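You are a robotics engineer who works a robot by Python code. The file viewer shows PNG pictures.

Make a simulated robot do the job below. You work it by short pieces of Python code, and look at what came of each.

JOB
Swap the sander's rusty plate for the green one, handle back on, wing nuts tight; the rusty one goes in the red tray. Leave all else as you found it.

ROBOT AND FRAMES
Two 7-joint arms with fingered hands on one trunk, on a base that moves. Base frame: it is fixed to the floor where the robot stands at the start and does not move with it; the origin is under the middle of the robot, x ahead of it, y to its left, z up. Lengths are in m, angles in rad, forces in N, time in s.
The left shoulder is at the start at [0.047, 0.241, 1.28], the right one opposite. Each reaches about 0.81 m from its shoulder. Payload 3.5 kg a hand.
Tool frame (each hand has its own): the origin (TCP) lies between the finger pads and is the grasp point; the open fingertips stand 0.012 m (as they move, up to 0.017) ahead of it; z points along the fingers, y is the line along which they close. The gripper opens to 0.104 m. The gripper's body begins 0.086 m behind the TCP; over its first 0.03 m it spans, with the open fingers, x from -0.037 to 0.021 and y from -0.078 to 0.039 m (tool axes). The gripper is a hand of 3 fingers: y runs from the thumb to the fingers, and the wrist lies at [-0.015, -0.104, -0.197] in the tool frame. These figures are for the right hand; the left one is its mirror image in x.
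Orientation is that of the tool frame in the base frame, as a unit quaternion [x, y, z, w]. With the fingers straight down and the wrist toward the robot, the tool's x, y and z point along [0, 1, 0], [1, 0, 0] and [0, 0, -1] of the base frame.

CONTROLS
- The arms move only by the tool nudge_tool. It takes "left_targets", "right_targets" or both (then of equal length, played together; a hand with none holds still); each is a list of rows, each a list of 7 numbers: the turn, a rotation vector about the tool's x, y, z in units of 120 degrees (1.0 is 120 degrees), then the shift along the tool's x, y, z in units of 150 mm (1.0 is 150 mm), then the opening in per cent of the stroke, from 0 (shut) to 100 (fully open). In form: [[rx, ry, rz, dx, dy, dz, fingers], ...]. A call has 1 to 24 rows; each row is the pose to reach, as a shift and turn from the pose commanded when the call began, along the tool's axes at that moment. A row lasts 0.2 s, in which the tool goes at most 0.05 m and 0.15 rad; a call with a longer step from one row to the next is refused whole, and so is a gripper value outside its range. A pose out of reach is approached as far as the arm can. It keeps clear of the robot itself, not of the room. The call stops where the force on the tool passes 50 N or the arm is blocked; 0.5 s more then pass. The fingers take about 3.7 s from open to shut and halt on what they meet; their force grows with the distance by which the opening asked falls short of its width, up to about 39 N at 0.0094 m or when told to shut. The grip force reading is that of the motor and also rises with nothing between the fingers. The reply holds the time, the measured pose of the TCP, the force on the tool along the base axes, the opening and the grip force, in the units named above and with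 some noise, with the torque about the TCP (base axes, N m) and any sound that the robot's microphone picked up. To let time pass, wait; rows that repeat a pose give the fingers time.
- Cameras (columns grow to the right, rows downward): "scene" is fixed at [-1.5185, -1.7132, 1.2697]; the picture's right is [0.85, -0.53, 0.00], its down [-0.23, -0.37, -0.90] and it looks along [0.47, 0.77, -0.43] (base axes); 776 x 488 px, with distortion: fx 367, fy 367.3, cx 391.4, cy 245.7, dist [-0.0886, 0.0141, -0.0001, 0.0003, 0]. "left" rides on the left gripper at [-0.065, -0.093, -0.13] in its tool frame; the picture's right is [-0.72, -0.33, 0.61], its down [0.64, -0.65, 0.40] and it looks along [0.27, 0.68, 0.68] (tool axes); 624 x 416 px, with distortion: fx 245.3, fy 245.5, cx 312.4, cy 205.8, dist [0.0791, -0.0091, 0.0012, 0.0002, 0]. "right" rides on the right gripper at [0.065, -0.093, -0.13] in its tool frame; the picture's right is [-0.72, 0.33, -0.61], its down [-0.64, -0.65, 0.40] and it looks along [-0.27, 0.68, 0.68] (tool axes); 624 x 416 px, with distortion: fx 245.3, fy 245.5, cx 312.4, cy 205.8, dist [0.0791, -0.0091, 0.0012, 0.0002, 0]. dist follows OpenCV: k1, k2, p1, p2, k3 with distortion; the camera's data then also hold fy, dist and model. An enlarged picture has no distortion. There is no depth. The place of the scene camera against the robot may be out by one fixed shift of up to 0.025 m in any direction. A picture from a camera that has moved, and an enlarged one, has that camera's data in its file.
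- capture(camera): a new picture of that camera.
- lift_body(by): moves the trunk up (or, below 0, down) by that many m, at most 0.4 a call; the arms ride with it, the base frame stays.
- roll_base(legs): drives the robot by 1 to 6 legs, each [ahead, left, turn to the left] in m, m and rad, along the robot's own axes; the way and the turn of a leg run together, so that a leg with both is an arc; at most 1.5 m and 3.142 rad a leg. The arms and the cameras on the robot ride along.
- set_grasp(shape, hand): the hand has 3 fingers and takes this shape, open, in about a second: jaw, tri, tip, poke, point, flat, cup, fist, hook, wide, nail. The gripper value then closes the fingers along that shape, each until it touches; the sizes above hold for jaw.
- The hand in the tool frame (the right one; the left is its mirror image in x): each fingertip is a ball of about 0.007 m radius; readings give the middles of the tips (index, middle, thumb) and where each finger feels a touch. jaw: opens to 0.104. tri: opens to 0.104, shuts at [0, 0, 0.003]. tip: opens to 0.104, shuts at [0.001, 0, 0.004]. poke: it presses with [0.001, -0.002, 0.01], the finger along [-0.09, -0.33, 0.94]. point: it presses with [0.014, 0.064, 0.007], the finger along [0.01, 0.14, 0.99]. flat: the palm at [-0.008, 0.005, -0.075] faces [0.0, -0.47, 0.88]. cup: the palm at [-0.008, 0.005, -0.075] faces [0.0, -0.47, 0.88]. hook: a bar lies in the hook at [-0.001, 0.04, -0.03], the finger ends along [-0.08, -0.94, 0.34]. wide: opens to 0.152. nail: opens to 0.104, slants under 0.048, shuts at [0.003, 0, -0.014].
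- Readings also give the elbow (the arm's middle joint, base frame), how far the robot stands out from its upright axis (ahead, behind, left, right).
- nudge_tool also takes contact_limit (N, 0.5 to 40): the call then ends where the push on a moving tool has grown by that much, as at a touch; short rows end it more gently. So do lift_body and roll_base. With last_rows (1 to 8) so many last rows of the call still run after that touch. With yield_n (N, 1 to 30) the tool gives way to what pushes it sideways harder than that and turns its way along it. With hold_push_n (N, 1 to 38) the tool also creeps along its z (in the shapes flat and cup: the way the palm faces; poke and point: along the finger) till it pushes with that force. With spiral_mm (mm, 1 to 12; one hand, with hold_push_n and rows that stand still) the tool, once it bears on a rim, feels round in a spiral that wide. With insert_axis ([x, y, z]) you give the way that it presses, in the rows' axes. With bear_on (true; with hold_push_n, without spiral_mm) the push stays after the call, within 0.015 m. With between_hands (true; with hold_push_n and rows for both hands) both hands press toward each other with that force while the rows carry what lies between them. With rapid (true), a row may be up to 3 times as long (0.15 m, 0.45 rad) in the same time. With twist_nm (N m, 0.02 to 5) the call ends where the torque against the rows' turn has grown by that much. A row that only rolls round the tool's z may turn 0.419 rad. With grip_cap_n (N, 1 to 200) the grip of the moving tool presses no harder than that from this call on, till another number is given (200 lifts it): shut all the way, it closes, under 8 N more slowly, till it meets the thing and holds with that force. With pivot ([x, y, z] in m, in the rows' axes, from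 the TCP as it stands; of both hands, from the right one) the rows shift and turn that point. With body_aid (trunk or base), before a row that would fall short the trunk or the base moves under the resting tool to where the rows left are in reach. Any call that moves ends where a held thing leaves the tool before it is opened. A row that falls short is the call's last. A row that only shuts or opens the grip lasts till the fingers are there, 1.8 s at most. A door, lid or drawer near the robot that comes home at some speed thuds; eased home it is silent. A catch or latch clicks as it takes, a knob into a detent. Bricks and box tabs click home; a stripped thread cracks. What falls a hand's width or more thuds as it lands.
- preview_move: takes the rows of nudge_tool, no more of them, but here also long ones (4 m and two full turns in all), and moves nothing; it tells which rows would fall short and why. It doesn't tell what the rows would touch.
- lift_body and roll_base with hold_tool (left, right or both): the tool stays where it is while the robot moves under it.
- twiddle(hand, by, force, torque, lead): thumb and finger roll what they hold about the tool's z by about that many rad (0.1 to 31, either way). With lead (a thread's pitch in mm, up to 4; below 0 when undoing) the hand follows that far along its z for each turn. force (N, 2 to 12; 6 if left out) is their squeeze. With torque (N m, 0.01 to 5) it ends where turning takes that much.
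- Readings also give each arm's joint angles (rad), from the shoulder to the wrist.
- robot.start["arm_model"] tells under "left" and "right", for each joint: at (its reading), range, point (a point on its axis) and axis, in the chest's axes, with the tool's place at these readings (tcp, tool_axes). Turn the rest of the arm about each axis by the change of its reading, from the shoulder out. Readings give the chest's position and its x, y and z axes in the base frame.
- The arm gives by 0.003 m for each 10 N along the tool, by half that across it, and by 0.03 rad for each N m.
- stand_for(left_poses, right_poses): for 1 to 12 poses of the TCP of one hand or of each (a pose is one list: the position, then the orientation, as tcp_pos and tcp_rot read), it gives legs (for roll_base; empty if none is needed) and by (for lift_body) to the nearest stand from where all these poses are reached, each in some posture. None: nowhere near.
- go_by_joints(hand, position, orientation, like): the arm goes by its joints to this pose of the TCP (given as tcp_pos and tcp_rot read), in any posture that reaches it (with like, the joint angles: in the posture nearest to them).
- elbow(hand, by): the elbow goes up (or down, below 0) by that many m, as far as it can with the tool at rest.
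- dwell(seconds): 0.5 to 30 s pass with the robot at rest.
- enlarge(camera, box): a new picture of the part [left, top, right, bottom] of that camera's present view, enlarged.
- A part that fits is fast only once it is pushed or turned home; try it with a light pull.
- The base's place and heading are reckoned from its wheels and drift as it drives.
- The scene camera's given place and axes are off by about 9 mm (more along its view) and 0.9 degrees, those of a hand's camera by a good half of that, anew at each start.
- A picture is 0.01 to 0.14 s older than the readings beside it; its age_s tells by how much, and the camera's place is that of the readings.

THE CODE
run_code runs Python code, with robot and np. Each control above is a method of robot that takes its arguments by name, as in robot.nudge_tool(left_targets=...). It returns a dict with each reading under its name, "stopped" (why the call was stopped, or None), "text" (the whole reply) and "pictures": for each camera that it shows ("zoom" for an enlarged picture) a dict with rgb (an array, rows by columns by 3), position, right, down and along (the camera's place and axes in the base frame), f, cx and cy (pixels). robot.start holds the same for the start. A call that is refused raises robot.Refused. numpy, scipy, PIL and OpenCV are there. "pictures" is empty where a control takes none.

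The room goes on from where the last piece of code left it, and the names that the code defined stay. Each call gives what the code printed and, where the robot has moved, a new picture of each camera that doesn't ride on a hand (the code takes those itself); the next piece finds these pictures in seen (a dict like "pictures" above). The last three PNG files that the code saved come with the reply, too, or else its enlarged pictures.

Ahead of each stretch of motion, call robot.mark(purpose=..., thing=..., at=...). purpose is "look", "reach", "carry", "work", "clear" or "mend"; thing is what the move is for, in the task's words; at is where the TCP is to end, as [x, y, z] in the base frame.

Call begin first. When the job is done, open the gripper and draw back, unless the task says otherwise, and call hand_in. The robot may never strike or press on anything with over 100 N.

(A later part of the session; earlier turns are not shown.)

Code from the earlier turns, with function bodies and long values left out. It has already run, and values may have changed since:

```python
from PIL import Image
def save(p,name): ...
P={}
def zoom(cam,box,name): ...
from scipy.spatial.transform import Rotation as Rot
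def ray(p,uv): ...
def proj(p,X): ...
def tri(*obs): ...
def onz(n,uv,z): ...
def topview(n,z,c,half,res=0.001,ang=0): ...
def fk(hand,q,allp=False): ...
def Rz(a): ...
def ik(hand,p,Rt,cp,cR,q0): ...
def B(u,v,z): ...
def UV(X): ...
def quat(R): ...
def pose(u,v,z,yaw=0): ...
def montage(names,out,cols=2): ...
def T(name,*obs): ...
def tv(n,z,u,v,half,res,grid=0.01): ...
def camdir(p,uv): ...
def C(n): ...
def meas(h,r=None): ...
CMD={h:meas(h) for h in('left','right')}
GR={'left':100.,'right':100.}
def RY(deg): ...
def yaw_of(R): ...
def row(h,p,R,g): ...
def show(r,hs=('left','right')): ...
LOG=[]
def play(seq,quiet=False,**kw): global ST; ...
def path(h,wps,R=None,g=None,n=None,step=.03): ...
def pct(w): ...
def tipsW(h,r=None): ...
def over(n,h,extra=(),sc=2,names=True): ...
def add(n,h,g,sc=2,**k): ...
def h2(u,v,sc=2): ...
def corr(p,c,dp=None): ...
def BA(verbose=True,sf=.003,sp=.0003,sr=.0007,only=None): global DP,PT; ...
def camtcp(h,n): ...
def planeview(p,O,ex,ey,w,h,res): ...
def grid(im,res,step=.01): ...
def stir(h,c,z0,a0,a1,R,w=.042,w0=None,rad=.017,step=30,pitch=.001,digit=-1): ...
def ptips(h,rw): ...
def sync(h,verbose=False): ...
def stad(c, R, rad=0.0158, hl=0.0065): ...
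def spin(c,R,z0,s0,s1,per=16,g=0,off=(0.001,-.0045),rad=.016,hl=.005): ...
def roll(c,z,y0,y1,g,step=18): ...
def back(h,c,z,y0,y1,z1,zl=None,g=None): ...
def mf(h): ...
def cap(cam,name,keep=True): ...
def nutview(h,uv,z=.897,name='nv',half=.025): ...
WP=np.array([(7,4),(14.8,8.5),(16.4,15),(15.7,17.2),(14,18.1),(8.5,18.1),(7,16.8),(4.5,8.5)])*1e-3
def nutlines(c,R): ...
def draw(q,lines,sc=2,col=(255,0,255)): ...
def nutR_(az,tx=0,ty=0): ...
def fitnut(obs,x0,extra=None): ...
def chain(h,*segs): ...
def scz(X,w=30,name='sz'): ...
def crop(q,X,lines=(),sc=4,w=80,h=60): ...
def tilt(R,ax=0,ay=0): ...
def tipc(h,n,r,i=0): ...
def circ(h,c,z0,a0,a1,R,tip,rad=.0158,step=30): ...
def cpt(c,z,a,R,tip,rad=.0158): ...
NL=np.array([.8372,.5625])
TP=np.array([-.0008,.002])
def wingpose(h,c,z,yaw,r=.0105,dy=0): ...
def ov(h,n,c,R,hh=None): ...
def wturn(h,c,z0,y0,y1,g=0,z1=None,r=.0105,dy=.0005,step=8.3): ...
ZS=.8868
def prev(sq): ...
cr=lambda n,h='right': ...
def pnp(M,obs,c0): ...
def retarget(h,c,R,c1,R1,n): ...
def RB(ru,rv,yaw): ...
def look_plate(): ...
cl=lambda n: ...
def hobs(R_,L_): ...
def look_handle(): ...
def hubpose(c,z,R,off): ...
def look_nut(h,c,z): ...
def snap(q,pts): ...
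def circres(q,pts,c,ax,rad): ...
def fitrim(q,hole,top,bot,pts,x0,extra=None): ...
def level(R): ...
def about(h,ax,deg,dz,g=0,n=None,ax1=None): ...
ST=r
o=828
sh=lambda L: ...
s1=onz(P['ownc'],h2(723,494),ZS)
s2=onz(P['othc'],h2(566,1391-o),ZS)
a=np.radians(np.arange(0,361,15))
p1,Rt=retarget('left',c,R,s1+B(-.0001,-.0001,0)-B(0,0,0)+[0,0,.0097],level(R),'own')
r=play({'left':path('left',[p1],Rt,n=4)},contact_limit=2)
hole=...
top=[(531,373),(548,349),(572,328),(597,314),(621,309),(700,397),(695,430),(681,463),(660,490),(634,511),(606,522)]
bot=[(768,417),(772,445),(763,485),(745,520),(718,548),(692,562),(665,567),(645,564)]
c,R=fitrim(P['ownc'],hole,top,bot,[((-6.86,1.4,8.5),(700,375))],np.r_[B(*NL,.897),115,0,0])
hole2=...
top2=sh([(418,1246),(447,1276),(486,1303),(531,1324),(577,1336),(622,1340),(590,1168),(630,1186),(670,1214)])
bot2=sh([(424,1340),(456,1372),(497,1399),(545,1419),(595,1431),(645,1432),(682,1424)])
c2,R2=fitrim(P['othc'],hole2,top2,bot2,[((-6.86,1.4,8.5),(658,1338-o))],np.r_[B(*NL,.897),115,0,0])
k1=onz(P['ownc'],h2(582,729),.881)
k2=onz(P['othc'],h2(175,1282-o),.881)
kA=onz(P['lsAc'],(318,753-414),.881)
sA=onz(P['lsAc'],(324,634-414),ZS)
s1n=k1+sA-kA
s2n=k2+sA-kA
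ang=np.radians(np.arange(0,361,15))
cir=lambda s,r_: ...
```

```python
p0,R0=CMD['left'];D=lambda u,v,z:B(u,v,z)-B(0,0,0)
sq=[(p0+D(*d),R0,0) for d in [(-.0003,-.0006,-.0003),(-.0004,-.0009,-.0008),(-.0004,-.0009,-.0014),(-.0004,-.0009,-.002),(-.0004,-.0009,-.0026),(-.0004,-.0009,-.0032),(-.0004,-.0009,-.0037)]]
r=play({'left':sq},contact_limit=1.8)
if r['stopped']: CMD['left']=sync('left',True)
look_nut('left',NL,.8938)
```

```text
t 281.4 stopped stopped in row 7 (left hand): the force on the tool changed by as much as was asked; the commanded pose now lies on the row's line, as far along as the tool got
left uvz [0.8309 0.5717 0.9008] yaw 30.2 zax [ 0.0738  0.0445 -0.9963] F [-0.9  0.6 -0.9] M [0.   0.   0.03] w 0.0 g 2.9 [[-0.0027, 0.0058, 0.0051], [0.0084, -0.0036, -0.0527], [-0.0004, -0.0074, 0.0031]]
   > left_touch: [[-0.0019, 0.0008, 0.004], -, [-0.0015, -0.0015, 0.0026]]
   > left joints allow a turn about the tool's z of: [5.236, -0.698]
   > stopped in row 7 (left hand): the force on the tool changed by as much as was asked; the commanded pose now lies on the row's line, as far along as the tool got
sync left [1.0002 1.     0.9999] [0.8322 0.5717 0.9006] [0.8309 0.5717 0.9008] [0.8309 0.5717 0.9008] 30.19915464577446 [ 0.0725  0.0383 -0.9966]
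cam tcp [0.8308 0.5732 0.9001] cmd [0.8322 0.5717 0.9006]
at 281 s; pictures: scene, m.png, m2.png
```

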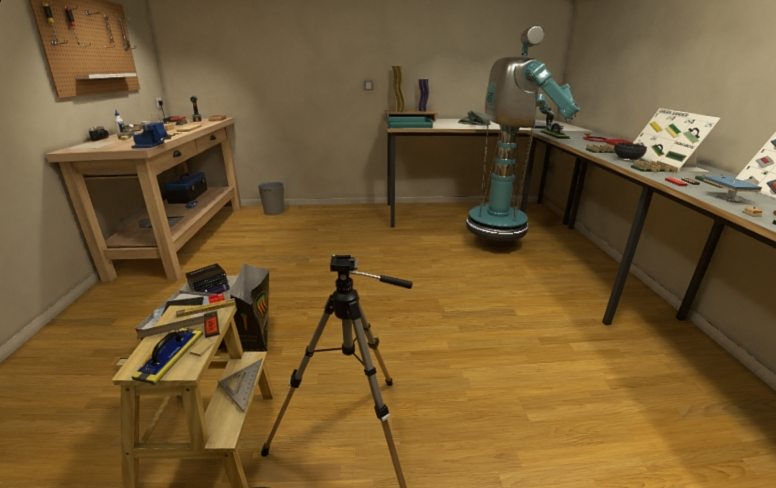

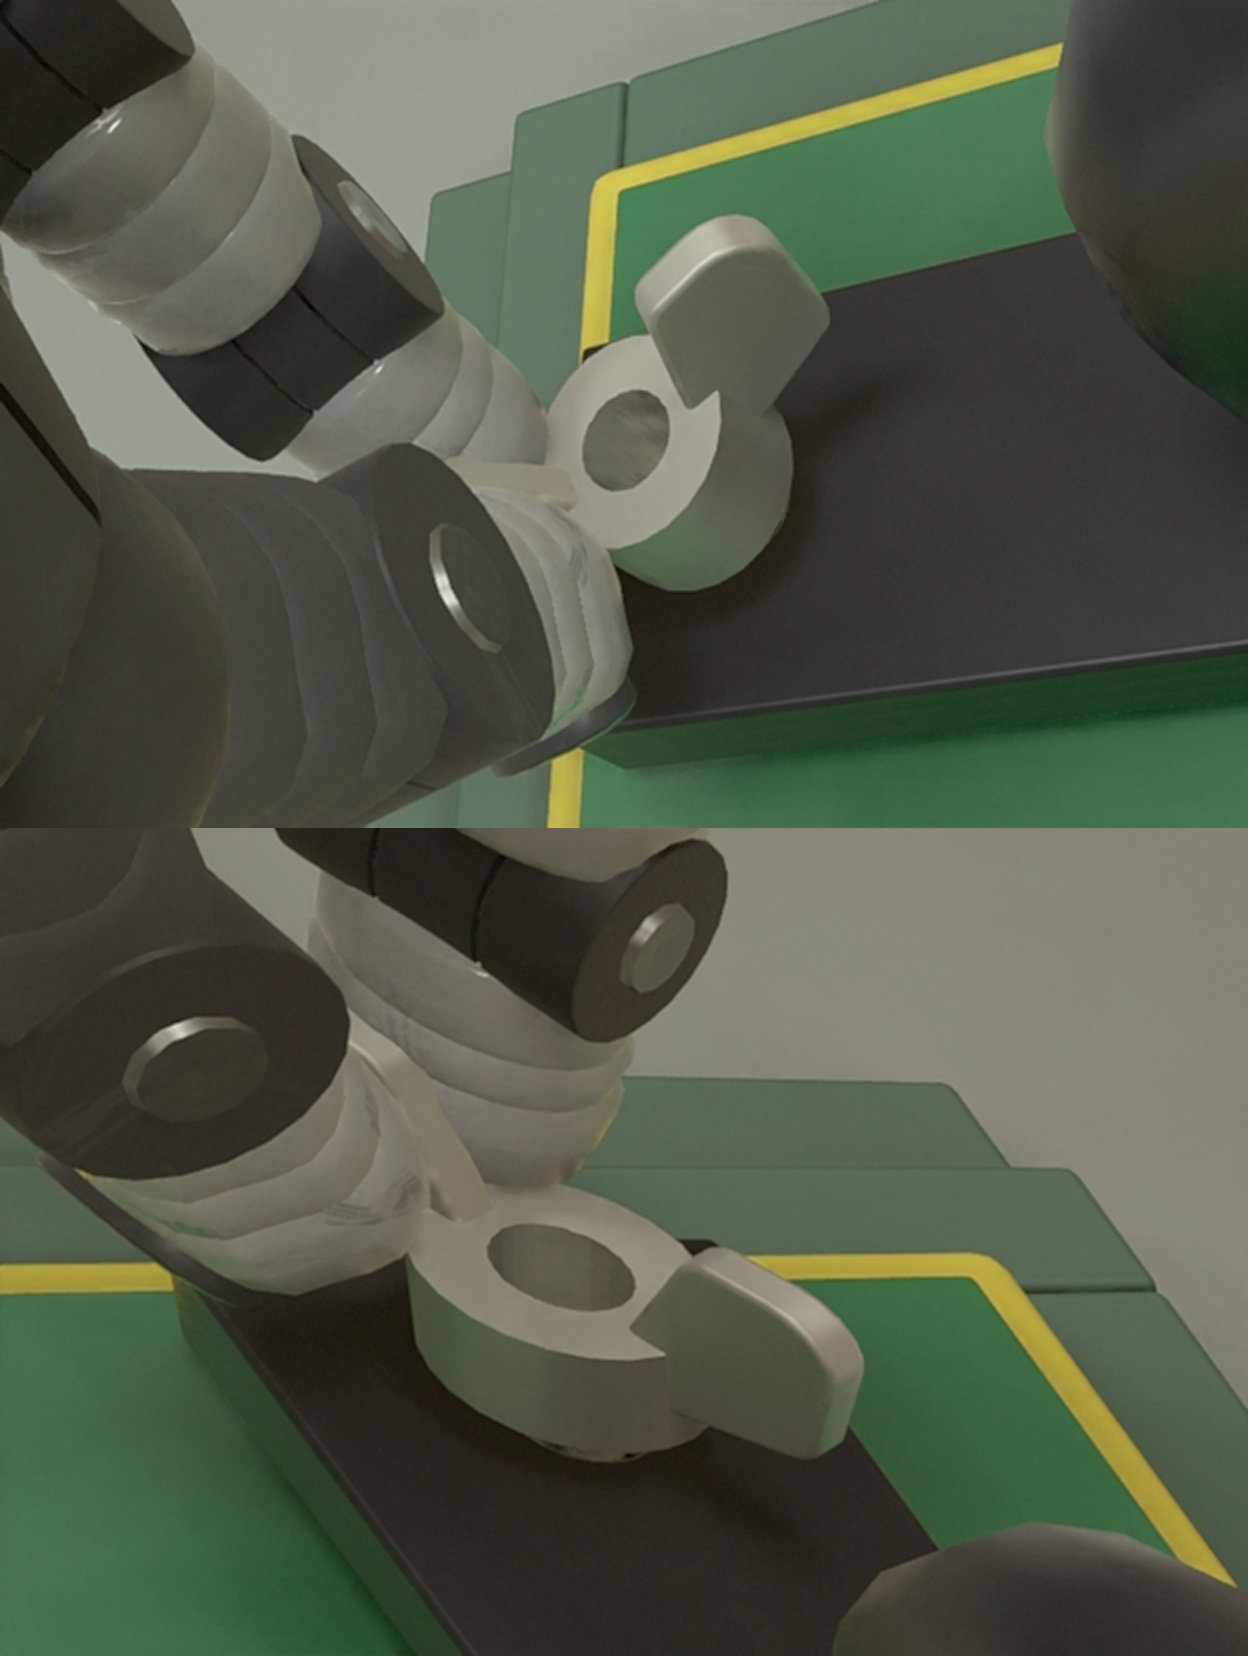

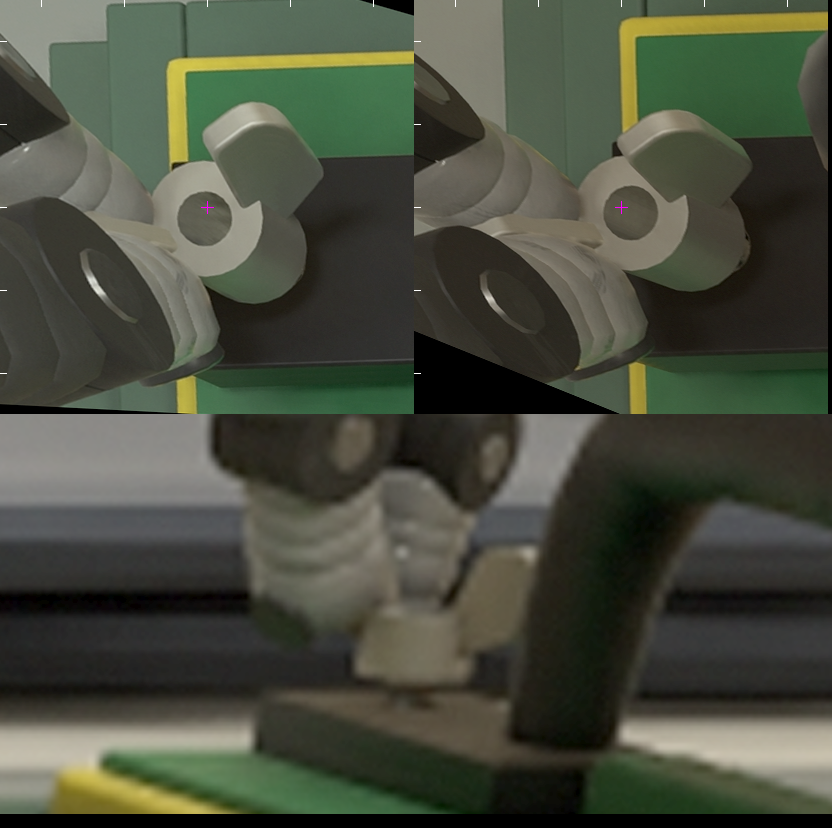

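```python
hole=[(583,452),(588,427),(602,407),(621,394),(642,390),(659,398),(669,417),(668,442),(658,465),(640,483),(618,491),(598,485),(586,470)]
top=[(553,399),(570,375),(594,354),(619,340),(641,335),(720,418),(716,452),(703,486),(682,514),(656,536),(628,547)]
bot=[(789,440),(793,470),(784,510),(766,544),(739,571),(713,586),(686,591),(664,588)]
c,R=fitrim(P['ownc'],hole,top,bot,[((-6.86,1.4,8.5),(719,391))],np.r_[B(*NL,.894),118,0,0])
ax=B(.8368,.5619,.894);ax1=B(.8366,.5625,.894)
sq=about('left',ax,-195,-.0005,ax1=ax1);print(len(sq),UV(sq[-1][0]),yaw_of(sq[-1][1]))
prev({'left':sq})
```

```text
top [0.8359 0.5628 0.8938] bottom [0.8359 0.5628 0.8858] az,tx,ty [118.9682   0.0224   0.2292] axis [-0.0016  0.0037  1.    ] sd [0.0002 0.0001 0.0003 4.8406 0.2952 0.3932] cost 11.923335436690644
24 [0.8386 0.5519 0.8995] -164.80084535422554
['left hand would fall short: row 23, 24 (row 23: joint 6, 7 at its end (1 is at the shoulder); short by 0.002 m and 2.025 rad; another posture of the arm reaches the last pose; with body_aid the robot looks for a place from which the rows are in reach)']
at 281 s; pictures: scene
```

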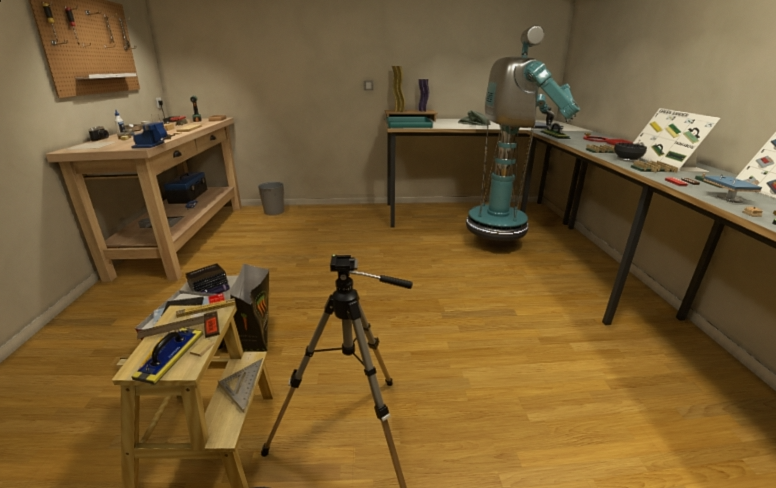

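```python
def rows_unw(h,s):
    out=[];last=np.zeros(3)
    for e in s:
        r_=np.array(row(h,*e),float);v=r_[:3]*np.radians(120);n=np.linalg.norm(v)
        if n>1e-6:
            v2=v/n*(n-2*np.pi)
            if np.linalg.norm(v2-last)<np.linalg.norm(v-last): v=v2
        last=v;r_[:3]=v/np.radians(120);out.append(r_.tolist())
    return out
rw=rows_unw('left',sq);print(np.round(rw[-4:],3))
print(robot.preview_move(left_targets=rw)['text'].split('\n')[-6:])
```

```text
[[ 0.005 -0.117  1.417 -0.14   0.     0.007  0.   ]
 [ 0.005 -0.122  1.485 -0.14  -0.01   0.006  0.   ]
 [ 0.005 -0.128  1.552 -0.138 -0.02   0.006  0.   ]
 [ 0.005 -0.133  1.62  -0.136 -0.03   0.005  0.   ]]
['every row is in reach', 'left fingertips at the last pose, as now bent (base frame): [[0.996, 0.063, 0.895], [1.008, 0.048, 0.952], [1.01, 0.058, 0.896]]']
at 281 s; pictures: scene
```

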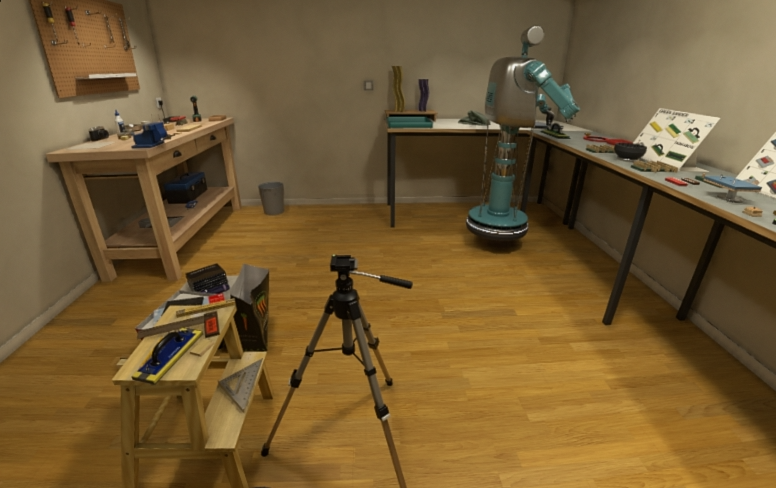

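```python
def play(seq,quiet=False,**kw):
    global ST
    a={h+'_targets':rows_unw(h,seq[h]) for h in seq}
    r=robot.nudge_tool(**a,**kw);ST=r;LOG.append(r)
    for h in seq:
        GR[h]=seq[h][-1][2]
        CMD[h]=meas(h) if (r['stopped'] or 'hold_push_n' in kw or 'yield_n' in kw) else (np.array(seq[h][-1][0]),seq[h][-1][1])
    if not quiet: show(r,list(seq))
    return r
def prev(sq): print([l for l in robot.preview_move(**{h+'_targets':rows_unw(h,sq[h]) for h in sq})['text'].split('\n') if 'fingertips' not in l])
robot.mark(purpose='work',thing='left wing nut',at=sq[-1][0].tolist())
r=play({'left':sq},twist_nm=.25)
if r['stopped']: CMD['left']=sync('left',True)
else:
    nutview('right',NL,.8933,'bp')
    p0,R0=CMD['left']
    r=play({'left':[(p0+[0,0,z],R0,0) for z in (.0008,.0016,.0016,.0016)]})
look_nut('left',NL,.8933)
```

```text
t 286.6 stopped None
left uvz [0.8381 0.5507 0.8994] yaw -165.0 zax [-0.0808 -0.0227 -0.9965] F [ 2.2 -1.6 -0.4] M [0.02 0.01 0.01] w 0.0 g 5.9 [[-0.0012, 0.005, 0.0042], [0.0084, -0.0029, -0.0583], [0.0005, -0.0085, 0.0027]]
   > left_touch: [[-0.0022, 0.0011, 0.0046], -, [0.0001, -0.0027, 0.0043]]
   > left joints allow a turn about the tool's z of: [1.222, -3.491]
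t 287.4 stopped None
left uvz [0.839  0.552  0.8995] yaw -164.9 zax [-0.0808 -0.0228 -0.9965] F [ 1.8 -1.9 -2.5] M [-0.01  0.04  0.02] w 0.0 g 6.0 [[-0.0012, 0.005, 0.0042], [0.0084, -0.0029, -0.0583], [0.0005, -0.0085, 0.0027]]
   > left_mean force: [1.29, -2.63, -1.94]
   > left_touch: [[-0.0026, 0.0004, 0.0045], -, [-0.0011, -0.003, 0.0039]]
   > right_mean force: [-0.07, 0.13, -0.19]
   > left joints allow a turn about the tool's z of: [1.222, -3.491]
cam tcp [0.8383 0.5527 0.8993] cmd [0.8386 0.5519 0.9011]
at 287 s; pictures: scene, m.png, m2.png
```

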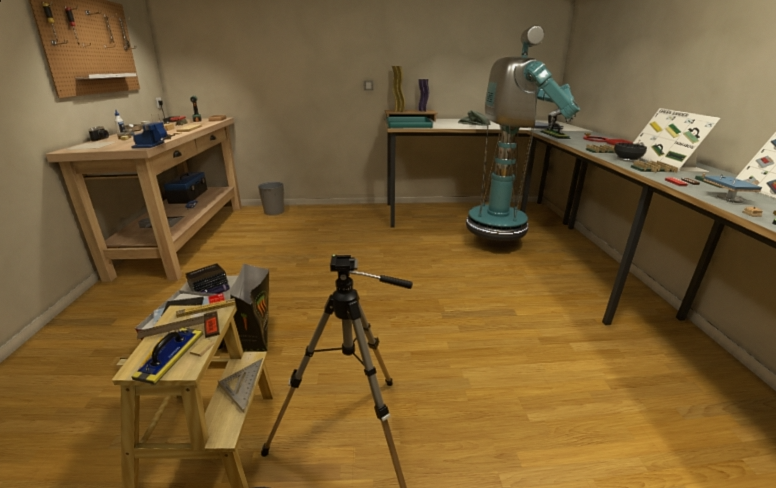

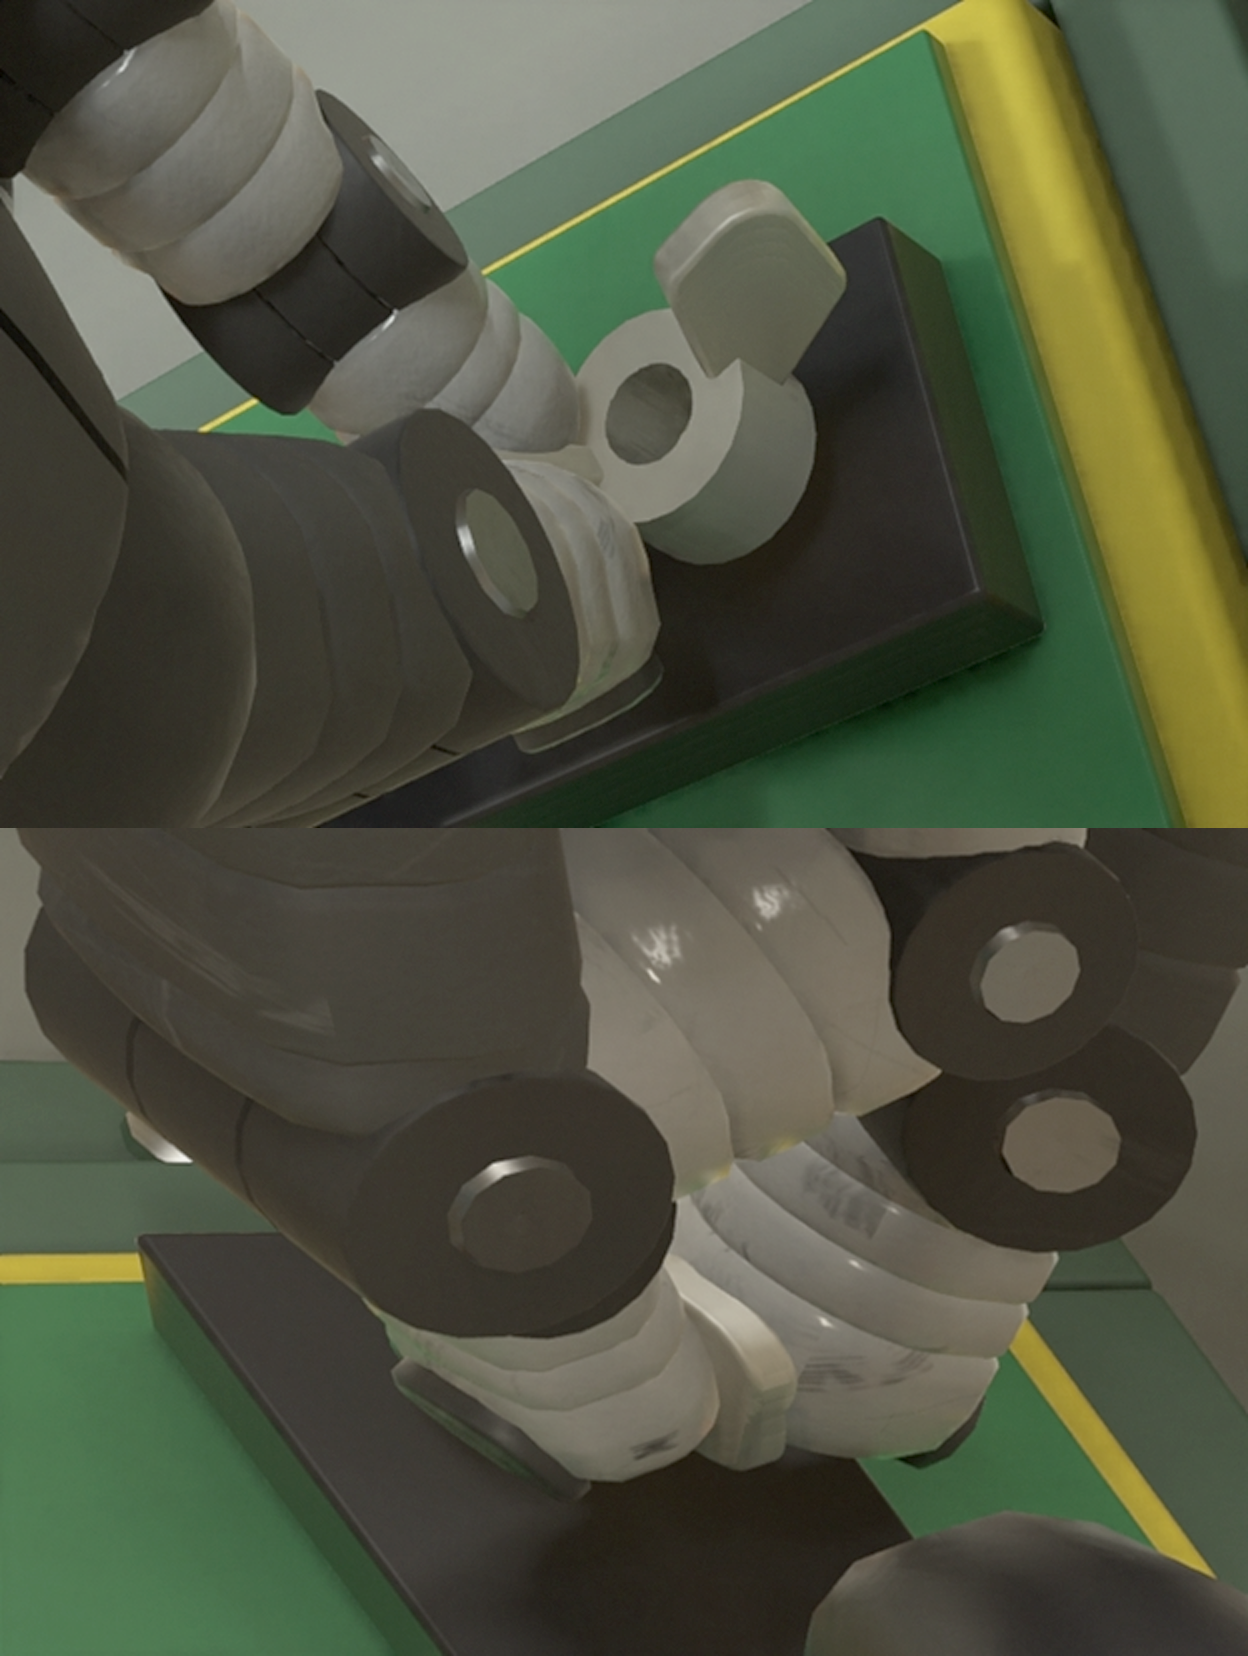

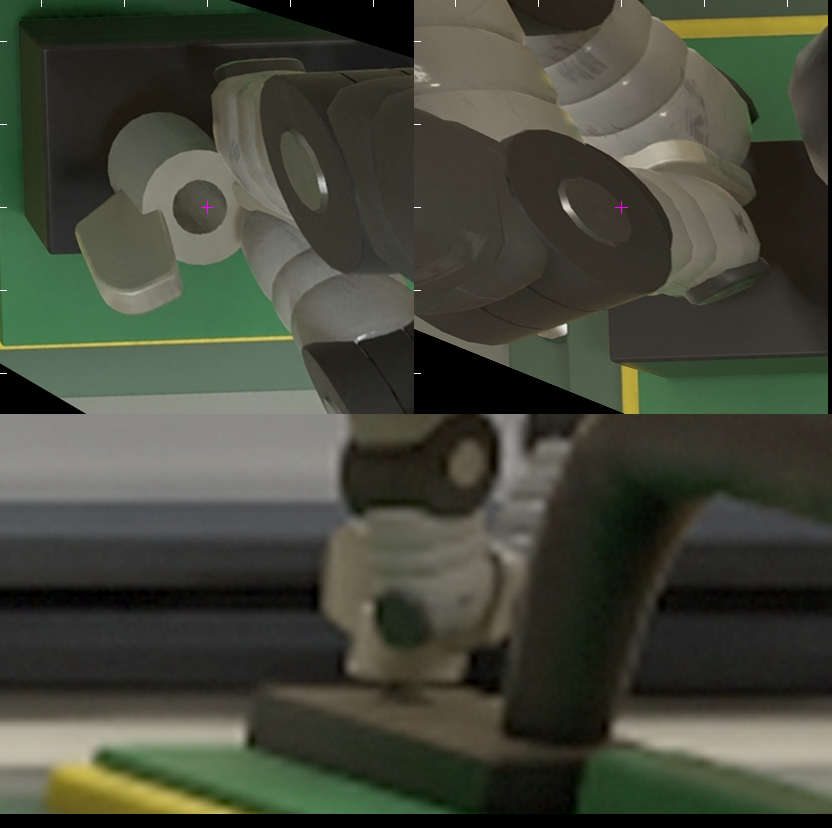

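```python
p0,R0=CMD['left'];g=pct(.013)
robot.mark(purpose='reach',thing='left wing nut',at=cpt(NL,.9012,165,RY(-10),TP).tolist())
sq=[(p0+D(.0003,-.0005,-.0005),R0,g),(p0+D(.0003,-.0005,.003),R0,g),(p0+D(0,.001,.011),tilt(RY(-164),-3,0),g),(B(.838,.557,.922),RY(-161),g)]
print(UV(tilt(RY(-164),-3,0)[:,2]))
rl=roll(NL,.928,-161,-10,g,step=20)
sq+= [(p+D(0,-.002,-.001)*(i==0),R_,g_) for i,(p,R_,g_) in enumerate(rl)]
rw=np.array(rows_unw('left',sq));print(len(sq));prev({'left':sq})
for a_,b_ in zip([(p0,R0,0)]+sq[:-1],sq):
    print(np.round(Rot.from_matrix(a_[1].T@b_[1]).as_rotvec(),3),np.round(np.linalg.norm(a_[0]-b_[0]),4))
```

```text
[-0.0503 -0.0144 -0.9986]
14
['every row is in reach']
[0. 0. 0.] 0.0008
[0. 0. 0.] 0.0035
[ 0.03   0.004 -0.014] 0.0081
[ 0.052  0.001 -0.052] 0.0107
[ 0.     0.    -0.188] 0.0062
[ 0.     0.    -0.238] 0.0022
[ 0.     0.    -0.276] 0.0
[ 0.     0.    -0.301] 0.0
[ 0.     0.    -0.314] 0.0
[ 0.     0.    -0.314] 0.0
[ 0.     0.    -0.301] 0.0
[ 0.     0.    -0.276] 0.0
[ 0.     0.    -0.238] 0.0
[ 0.     0.    -0.188] 0.0
at 287 s; pictures: scene
```

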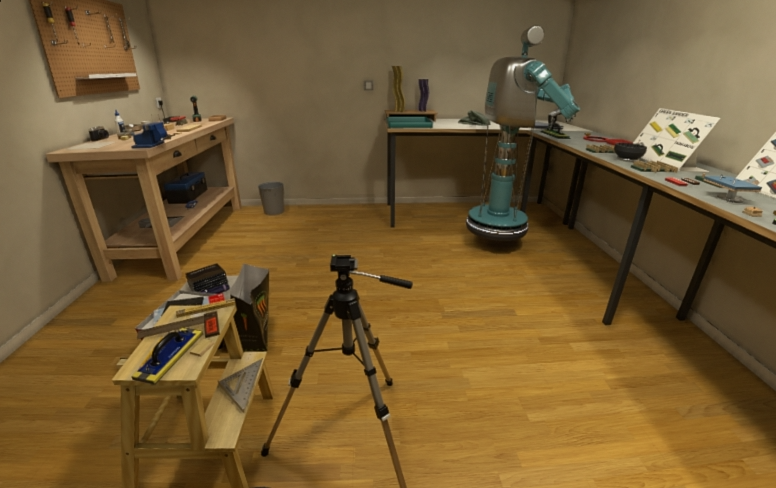

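```python
sq=[(p0,R0,g),(p0+D(.0003,-.0003,.003),R0,g),(p0+D(0,.001,.011),tilt(RY(-164),-3,0),g),(B(.838,.557,.922),RY(-161),g),(B(*NL,.928),RY(-153),g)]+roll(NL,.928,-153,-10,g,step=21)
r=play({'left':sq})
if not r['stopped']:
    r=robot.set_grasp(shape='poke',hand='left');ST=r;GR['left']=100;show(r,['left'])
look_nut('left',NL,.8933)
```

```text
t 291.5 stopped None
left uvz [0.8368 0.5627 0.9281] yaw -9.9 zax [ 0.0054 -0.0062 -1.    ] F [0.2 0.6 0.1] M [-0.01  0.   -0.01] w 0.0133 g 0.1 [[-0.001, 0.0139, 0.0039], [0.008, -0.0043, -0.0467], [0.0002, -0.014, 0.003]]
   > left joints allow a turn about the tool's z of: [4.189, -0.698]
t 293.1 stopped None
left uvz [0.8364 0.5628 0.9278] yaw -10.1 zax [ 0.0033 -0.0023 -1.    ] F [ 0.6 -0.4  0.6] M [ 0.01 -0.03  0.  ] w 0.0002 g 0.0 [[-0.0024, -0.0043, 0.0014], [0.0092, -0.0032, -0.0421], [-0.0146, 0.0038, -0.0372]]
cam tcp [0.8365 0.563  0.9277] cmd [0.8372 0.5625 0.928 ]
at 293 s; pictures: scene, m.png, m2.png
```

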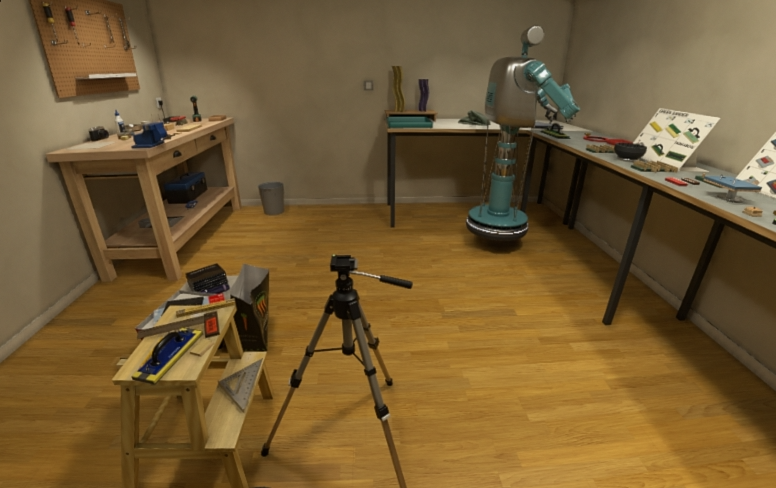

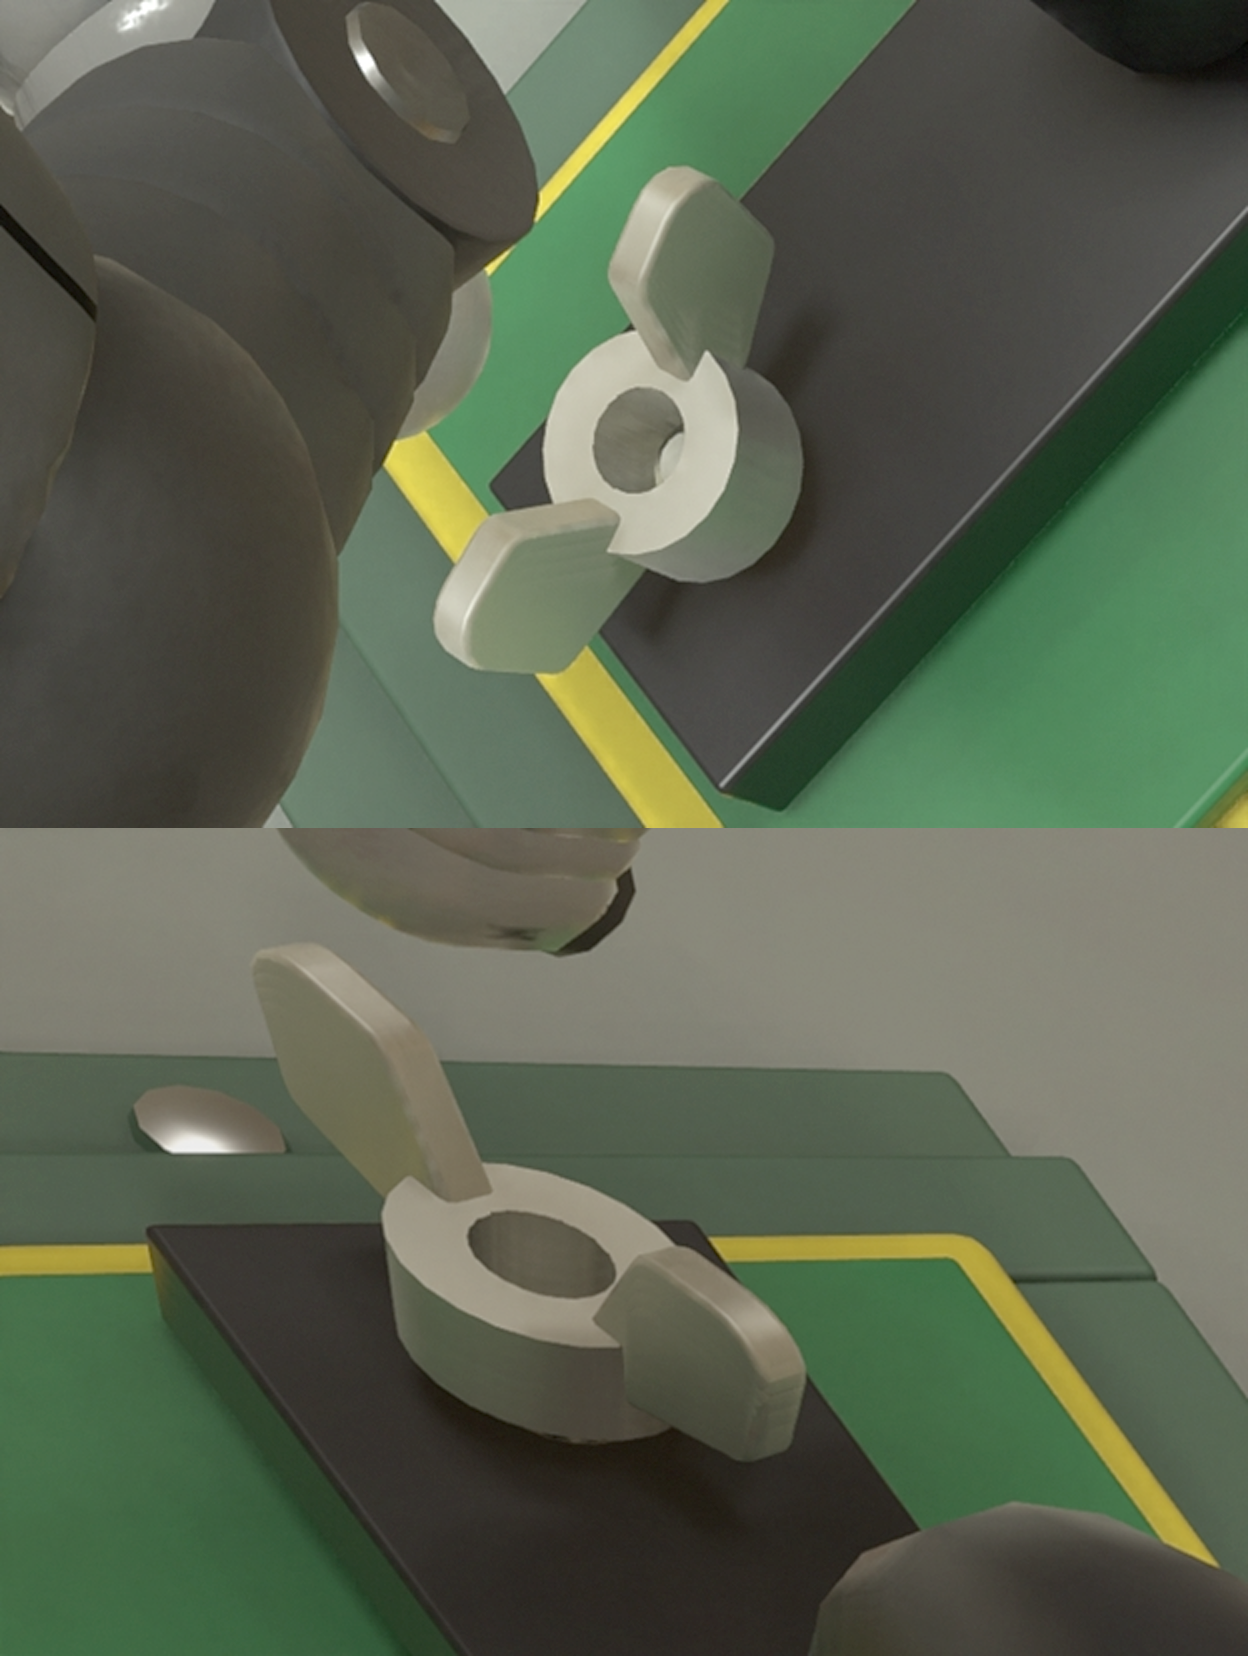

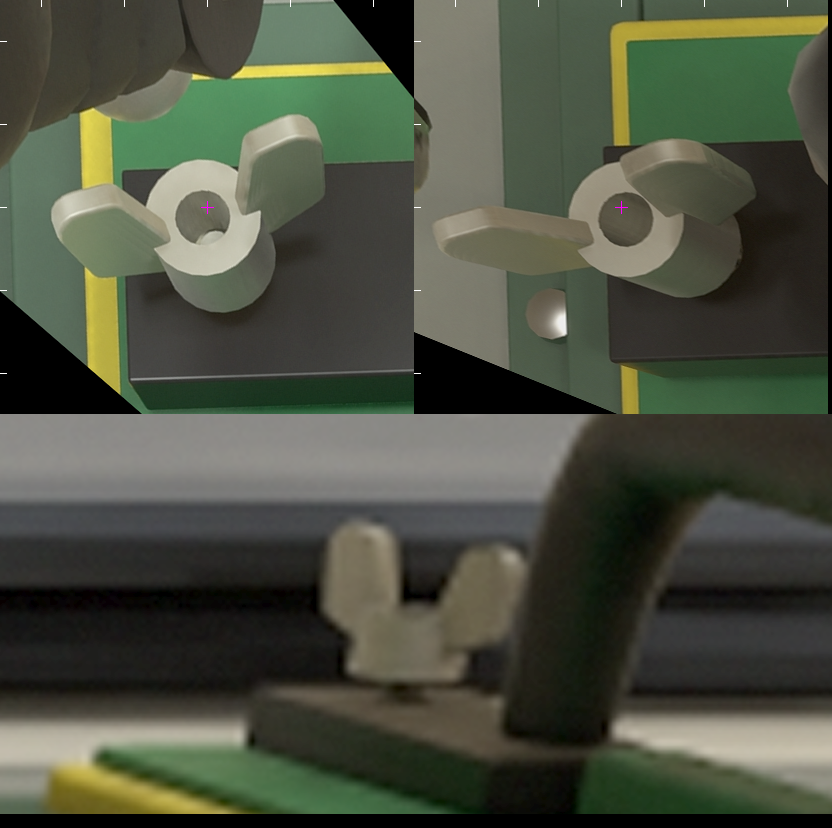

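```python
for i in (29,30,31,32): print(i,LOG[i]['left_fingertips'][0],LOG[i].get('left_touch'))
for i in (75,76,77,78): print(i,LOG[i]['right_fingertips'][0],LOG[i].get('right_touch'))
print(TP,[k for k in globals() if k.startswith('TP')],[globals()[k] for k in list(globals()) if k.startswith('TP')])
q=robot.capture(camera='left');print({k:q[k] for k in q if 'finger' in k or k=='clock'})
```

```text
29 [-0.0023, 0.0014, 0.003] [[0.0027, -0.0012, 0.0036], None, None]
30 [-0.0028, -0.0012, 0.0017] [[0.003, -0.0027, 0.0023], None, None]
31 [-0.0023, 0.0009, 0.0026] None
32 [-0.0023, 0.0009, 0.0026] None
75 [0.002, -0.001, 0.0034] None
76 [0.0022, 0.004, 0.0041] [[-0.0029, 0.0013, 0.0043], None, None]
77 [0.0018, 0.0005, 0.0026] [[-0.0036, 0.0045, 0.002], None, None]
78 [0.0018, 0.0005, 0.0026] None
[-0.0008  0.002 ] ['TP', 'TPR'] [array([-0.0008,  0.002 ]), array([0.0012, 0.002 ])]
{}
at 293 s; pictures: none, as the robot has not moved
```

```python
Rp=RY(-10);T0=np.array([-.0016,-.002]);NLc=np.array([.8368,.5626])
st=cpt(NLc,.9012,172,Rp,T0)
robot.mark(purpose='work',thing='left wing nut',at=cpt(NLc,.8975,-1180,Rp,TP).tolist())
sq=path('left',[st+[0,0,.016],st],Rp,n=5)
for i in range(1,20):
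    a_=172-30*i+(8 if i==1 else 0);w=min(1,max(0,(i-2)/5))
    sq.append((cpt(NLc,.9012+.001*(a_-172)/360,a_,Rp,T0*(1-w)+TP*w),Rp,100))
A1=a_;Z1=.9012+.001*(a_-172)/360
r=play({'left':sq})
print(A1,Z1)
look_nut('left',NL,.8919)
```

```text
t 298.3 stopped None
left uvz [0.8463 0.5633 0.8996] yaw -9.8 zax [-0.0003  0.01   -0.9999] F [-5.6 15.5  6.3] M [ 0.    0.01 -0.13] w 0.0002 g 0.0 [[-0.0034, -0.0072, -0.0007], [0.0086, -0.0046, -0.0475], [-0.0067, -0.0025, -0.0412]]
   > left_touch: [[-0.0067, -0.0029, 0.0027], -, -]
   > left joints allow a turn about the tool's z of: [4.189, -0.873]
-398 0.8996166666666666
cam tcp [0.8452 0.5635 0.9003] cmd [0.8474 0.554  0.8996]
at 298 s; pictures: scene, m.png, m2.png
```

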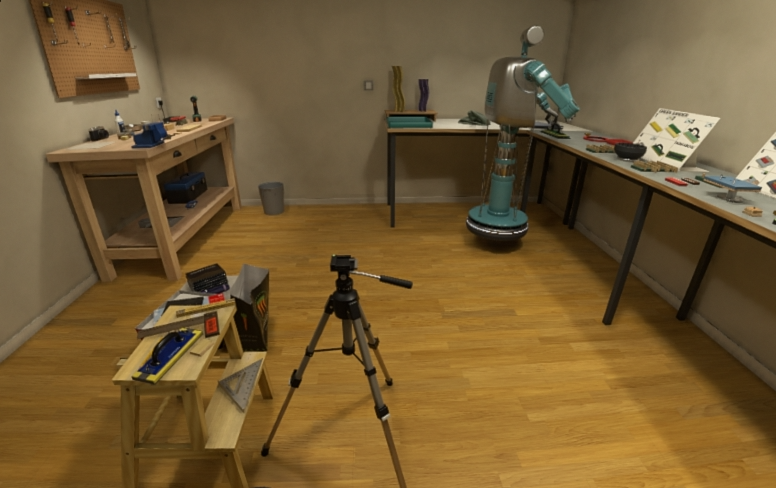

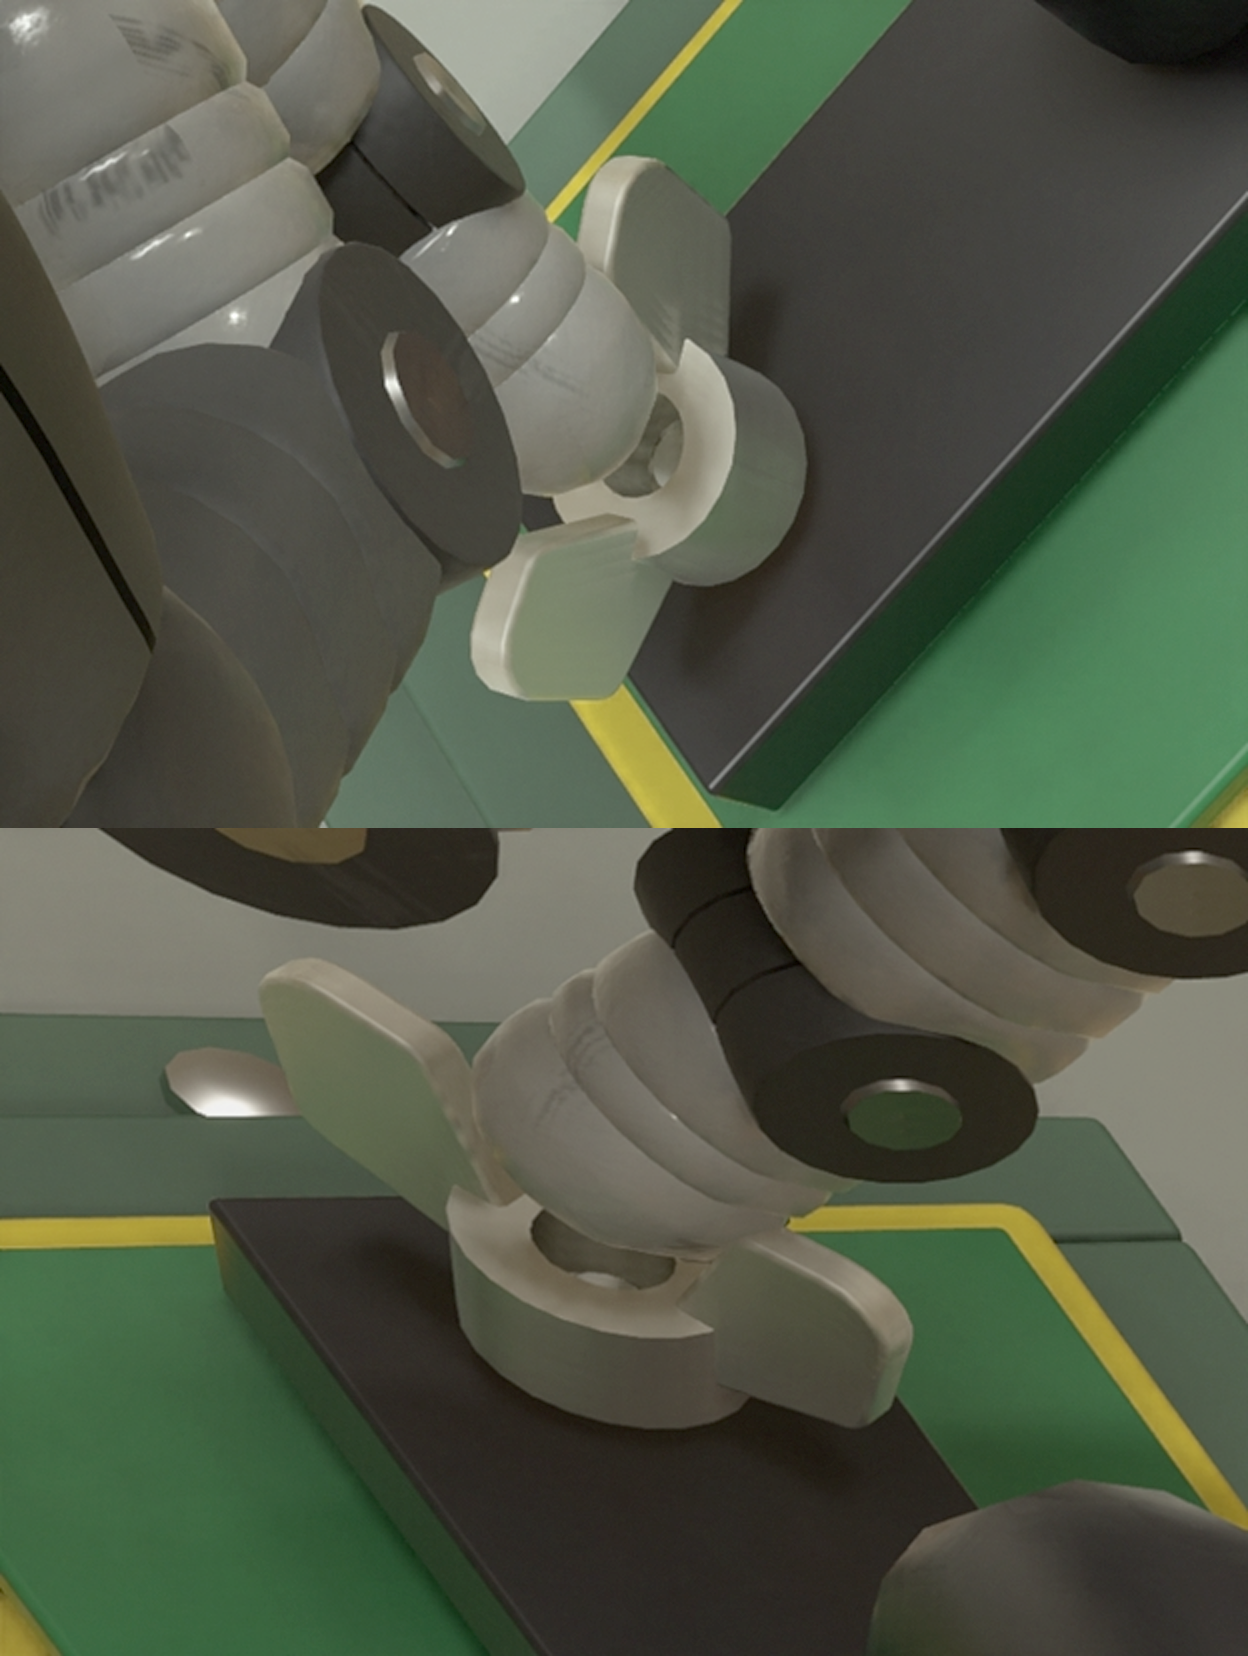

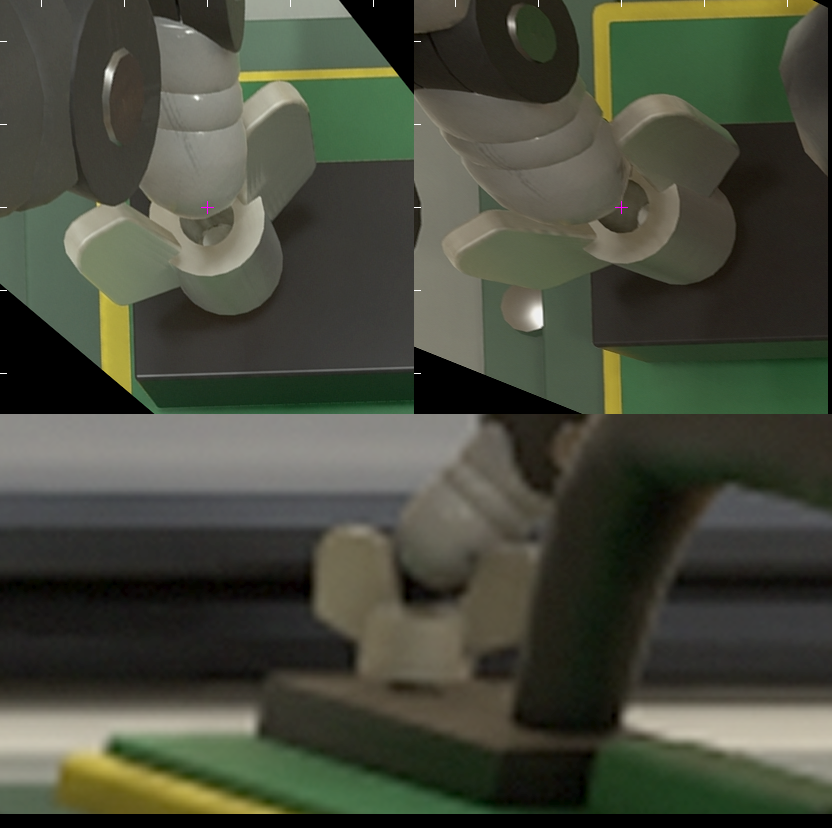

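```python
print(WP*1000)
print(ST['text'])
p,Rm=meas('left');print('tip',UV(p+Rm@np.array(ST['left_fingertips'][0])))
print(UV(sync('left',True)[0]))
a=nutview('right',(.84,.47),.875,'chk',half=.1);Image.fromarray(a).save('a.png')
```

```text
[[ 7.   4. ]
 [14.8  8.5]
 [16.4 15. ]
 [15.7 17.2]
 [14.  18.1]
 [ 8.5 18.1]
 [ 7.  16.8]
 [ 4.5  8.5]]
clock: 298.3
left_tcp_pos: [1.0146, 0.0647, 0.8996]
left_tcp_rot: [0.905, 0.424, 0.004, -0.003]
left_force: [2.9, 16.2, 6.3]
left_moment: [0.01, 0.01, -0.13]
left_gripper_width: 0.0002
left_grasp_force: 0.0
left_shape: poke
left_fingertips: [[-0.0034, -0.0072, -0.0007], [0.0086, -0.0046, -0.0475], [-0.0067, -0.0025, -0.0412]]
left_touch: [[-0.0067, -0.0029, 0.0027], -, -]
left_joint angles: [0.492, 0.881, -0.965, 2.238, 0.297, -1.286, 0.983]
left_elbow: [0.9348, 0.4191, 1.0943]
right_tcp_pos: [0.9188, -0.1351, 0.9761]
right_tcp_rot: [0.764, 0.645, 0.001, -0.001]
right_force: [-0.3, -0.4, -0.7]
right_moment: [-0.03, 0.02, 0.02]
right_gripper_width: 0.0194
right_grasp_force: 0.1
right_shape: tip
right_fingertips: [[0.0005, 0.0172, 0.0042], [-0.0078, -0.0044, -0.047], [-0.0011, -0.0187, 0.0027]]
right_joint angles: [0.803, 0.401, -1.08, 2.133, 0.379, -1.616, 0.901]
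right_elbow: [0.6285, -0.318, 1.0733]
left joints allow a turn about the tool's z of: [4.189, -0.873]
trunk travel left (down, up): [-0.375, 0.379]
robot x, y, heading: [0.5805, 0.0995, -0.525]
stands out: [0.457, 0.24, 0.532, 0.401]
chest position: [0.6024, 0.0839, 1.2805]
chest axes: [[0.8629, -0.4999, -0.0744], [0.5012, 0.8654, -0.0015], [0.0651, -0.036, 0.9972]]
tip [0.8386 0.5612 0.9003]
sync left [1.0003 1.     0.9998] [0.8472 0.5544 0.9   ] [0.8463 0.5633 0.8996] [0.8474 0.554  0.8996] -10.008324321320817 [ 0.0001  0.0001 -1.    ]
[0.8472 0.5544 0.9   ]
at 298 s; pictures: scene, a.png
```

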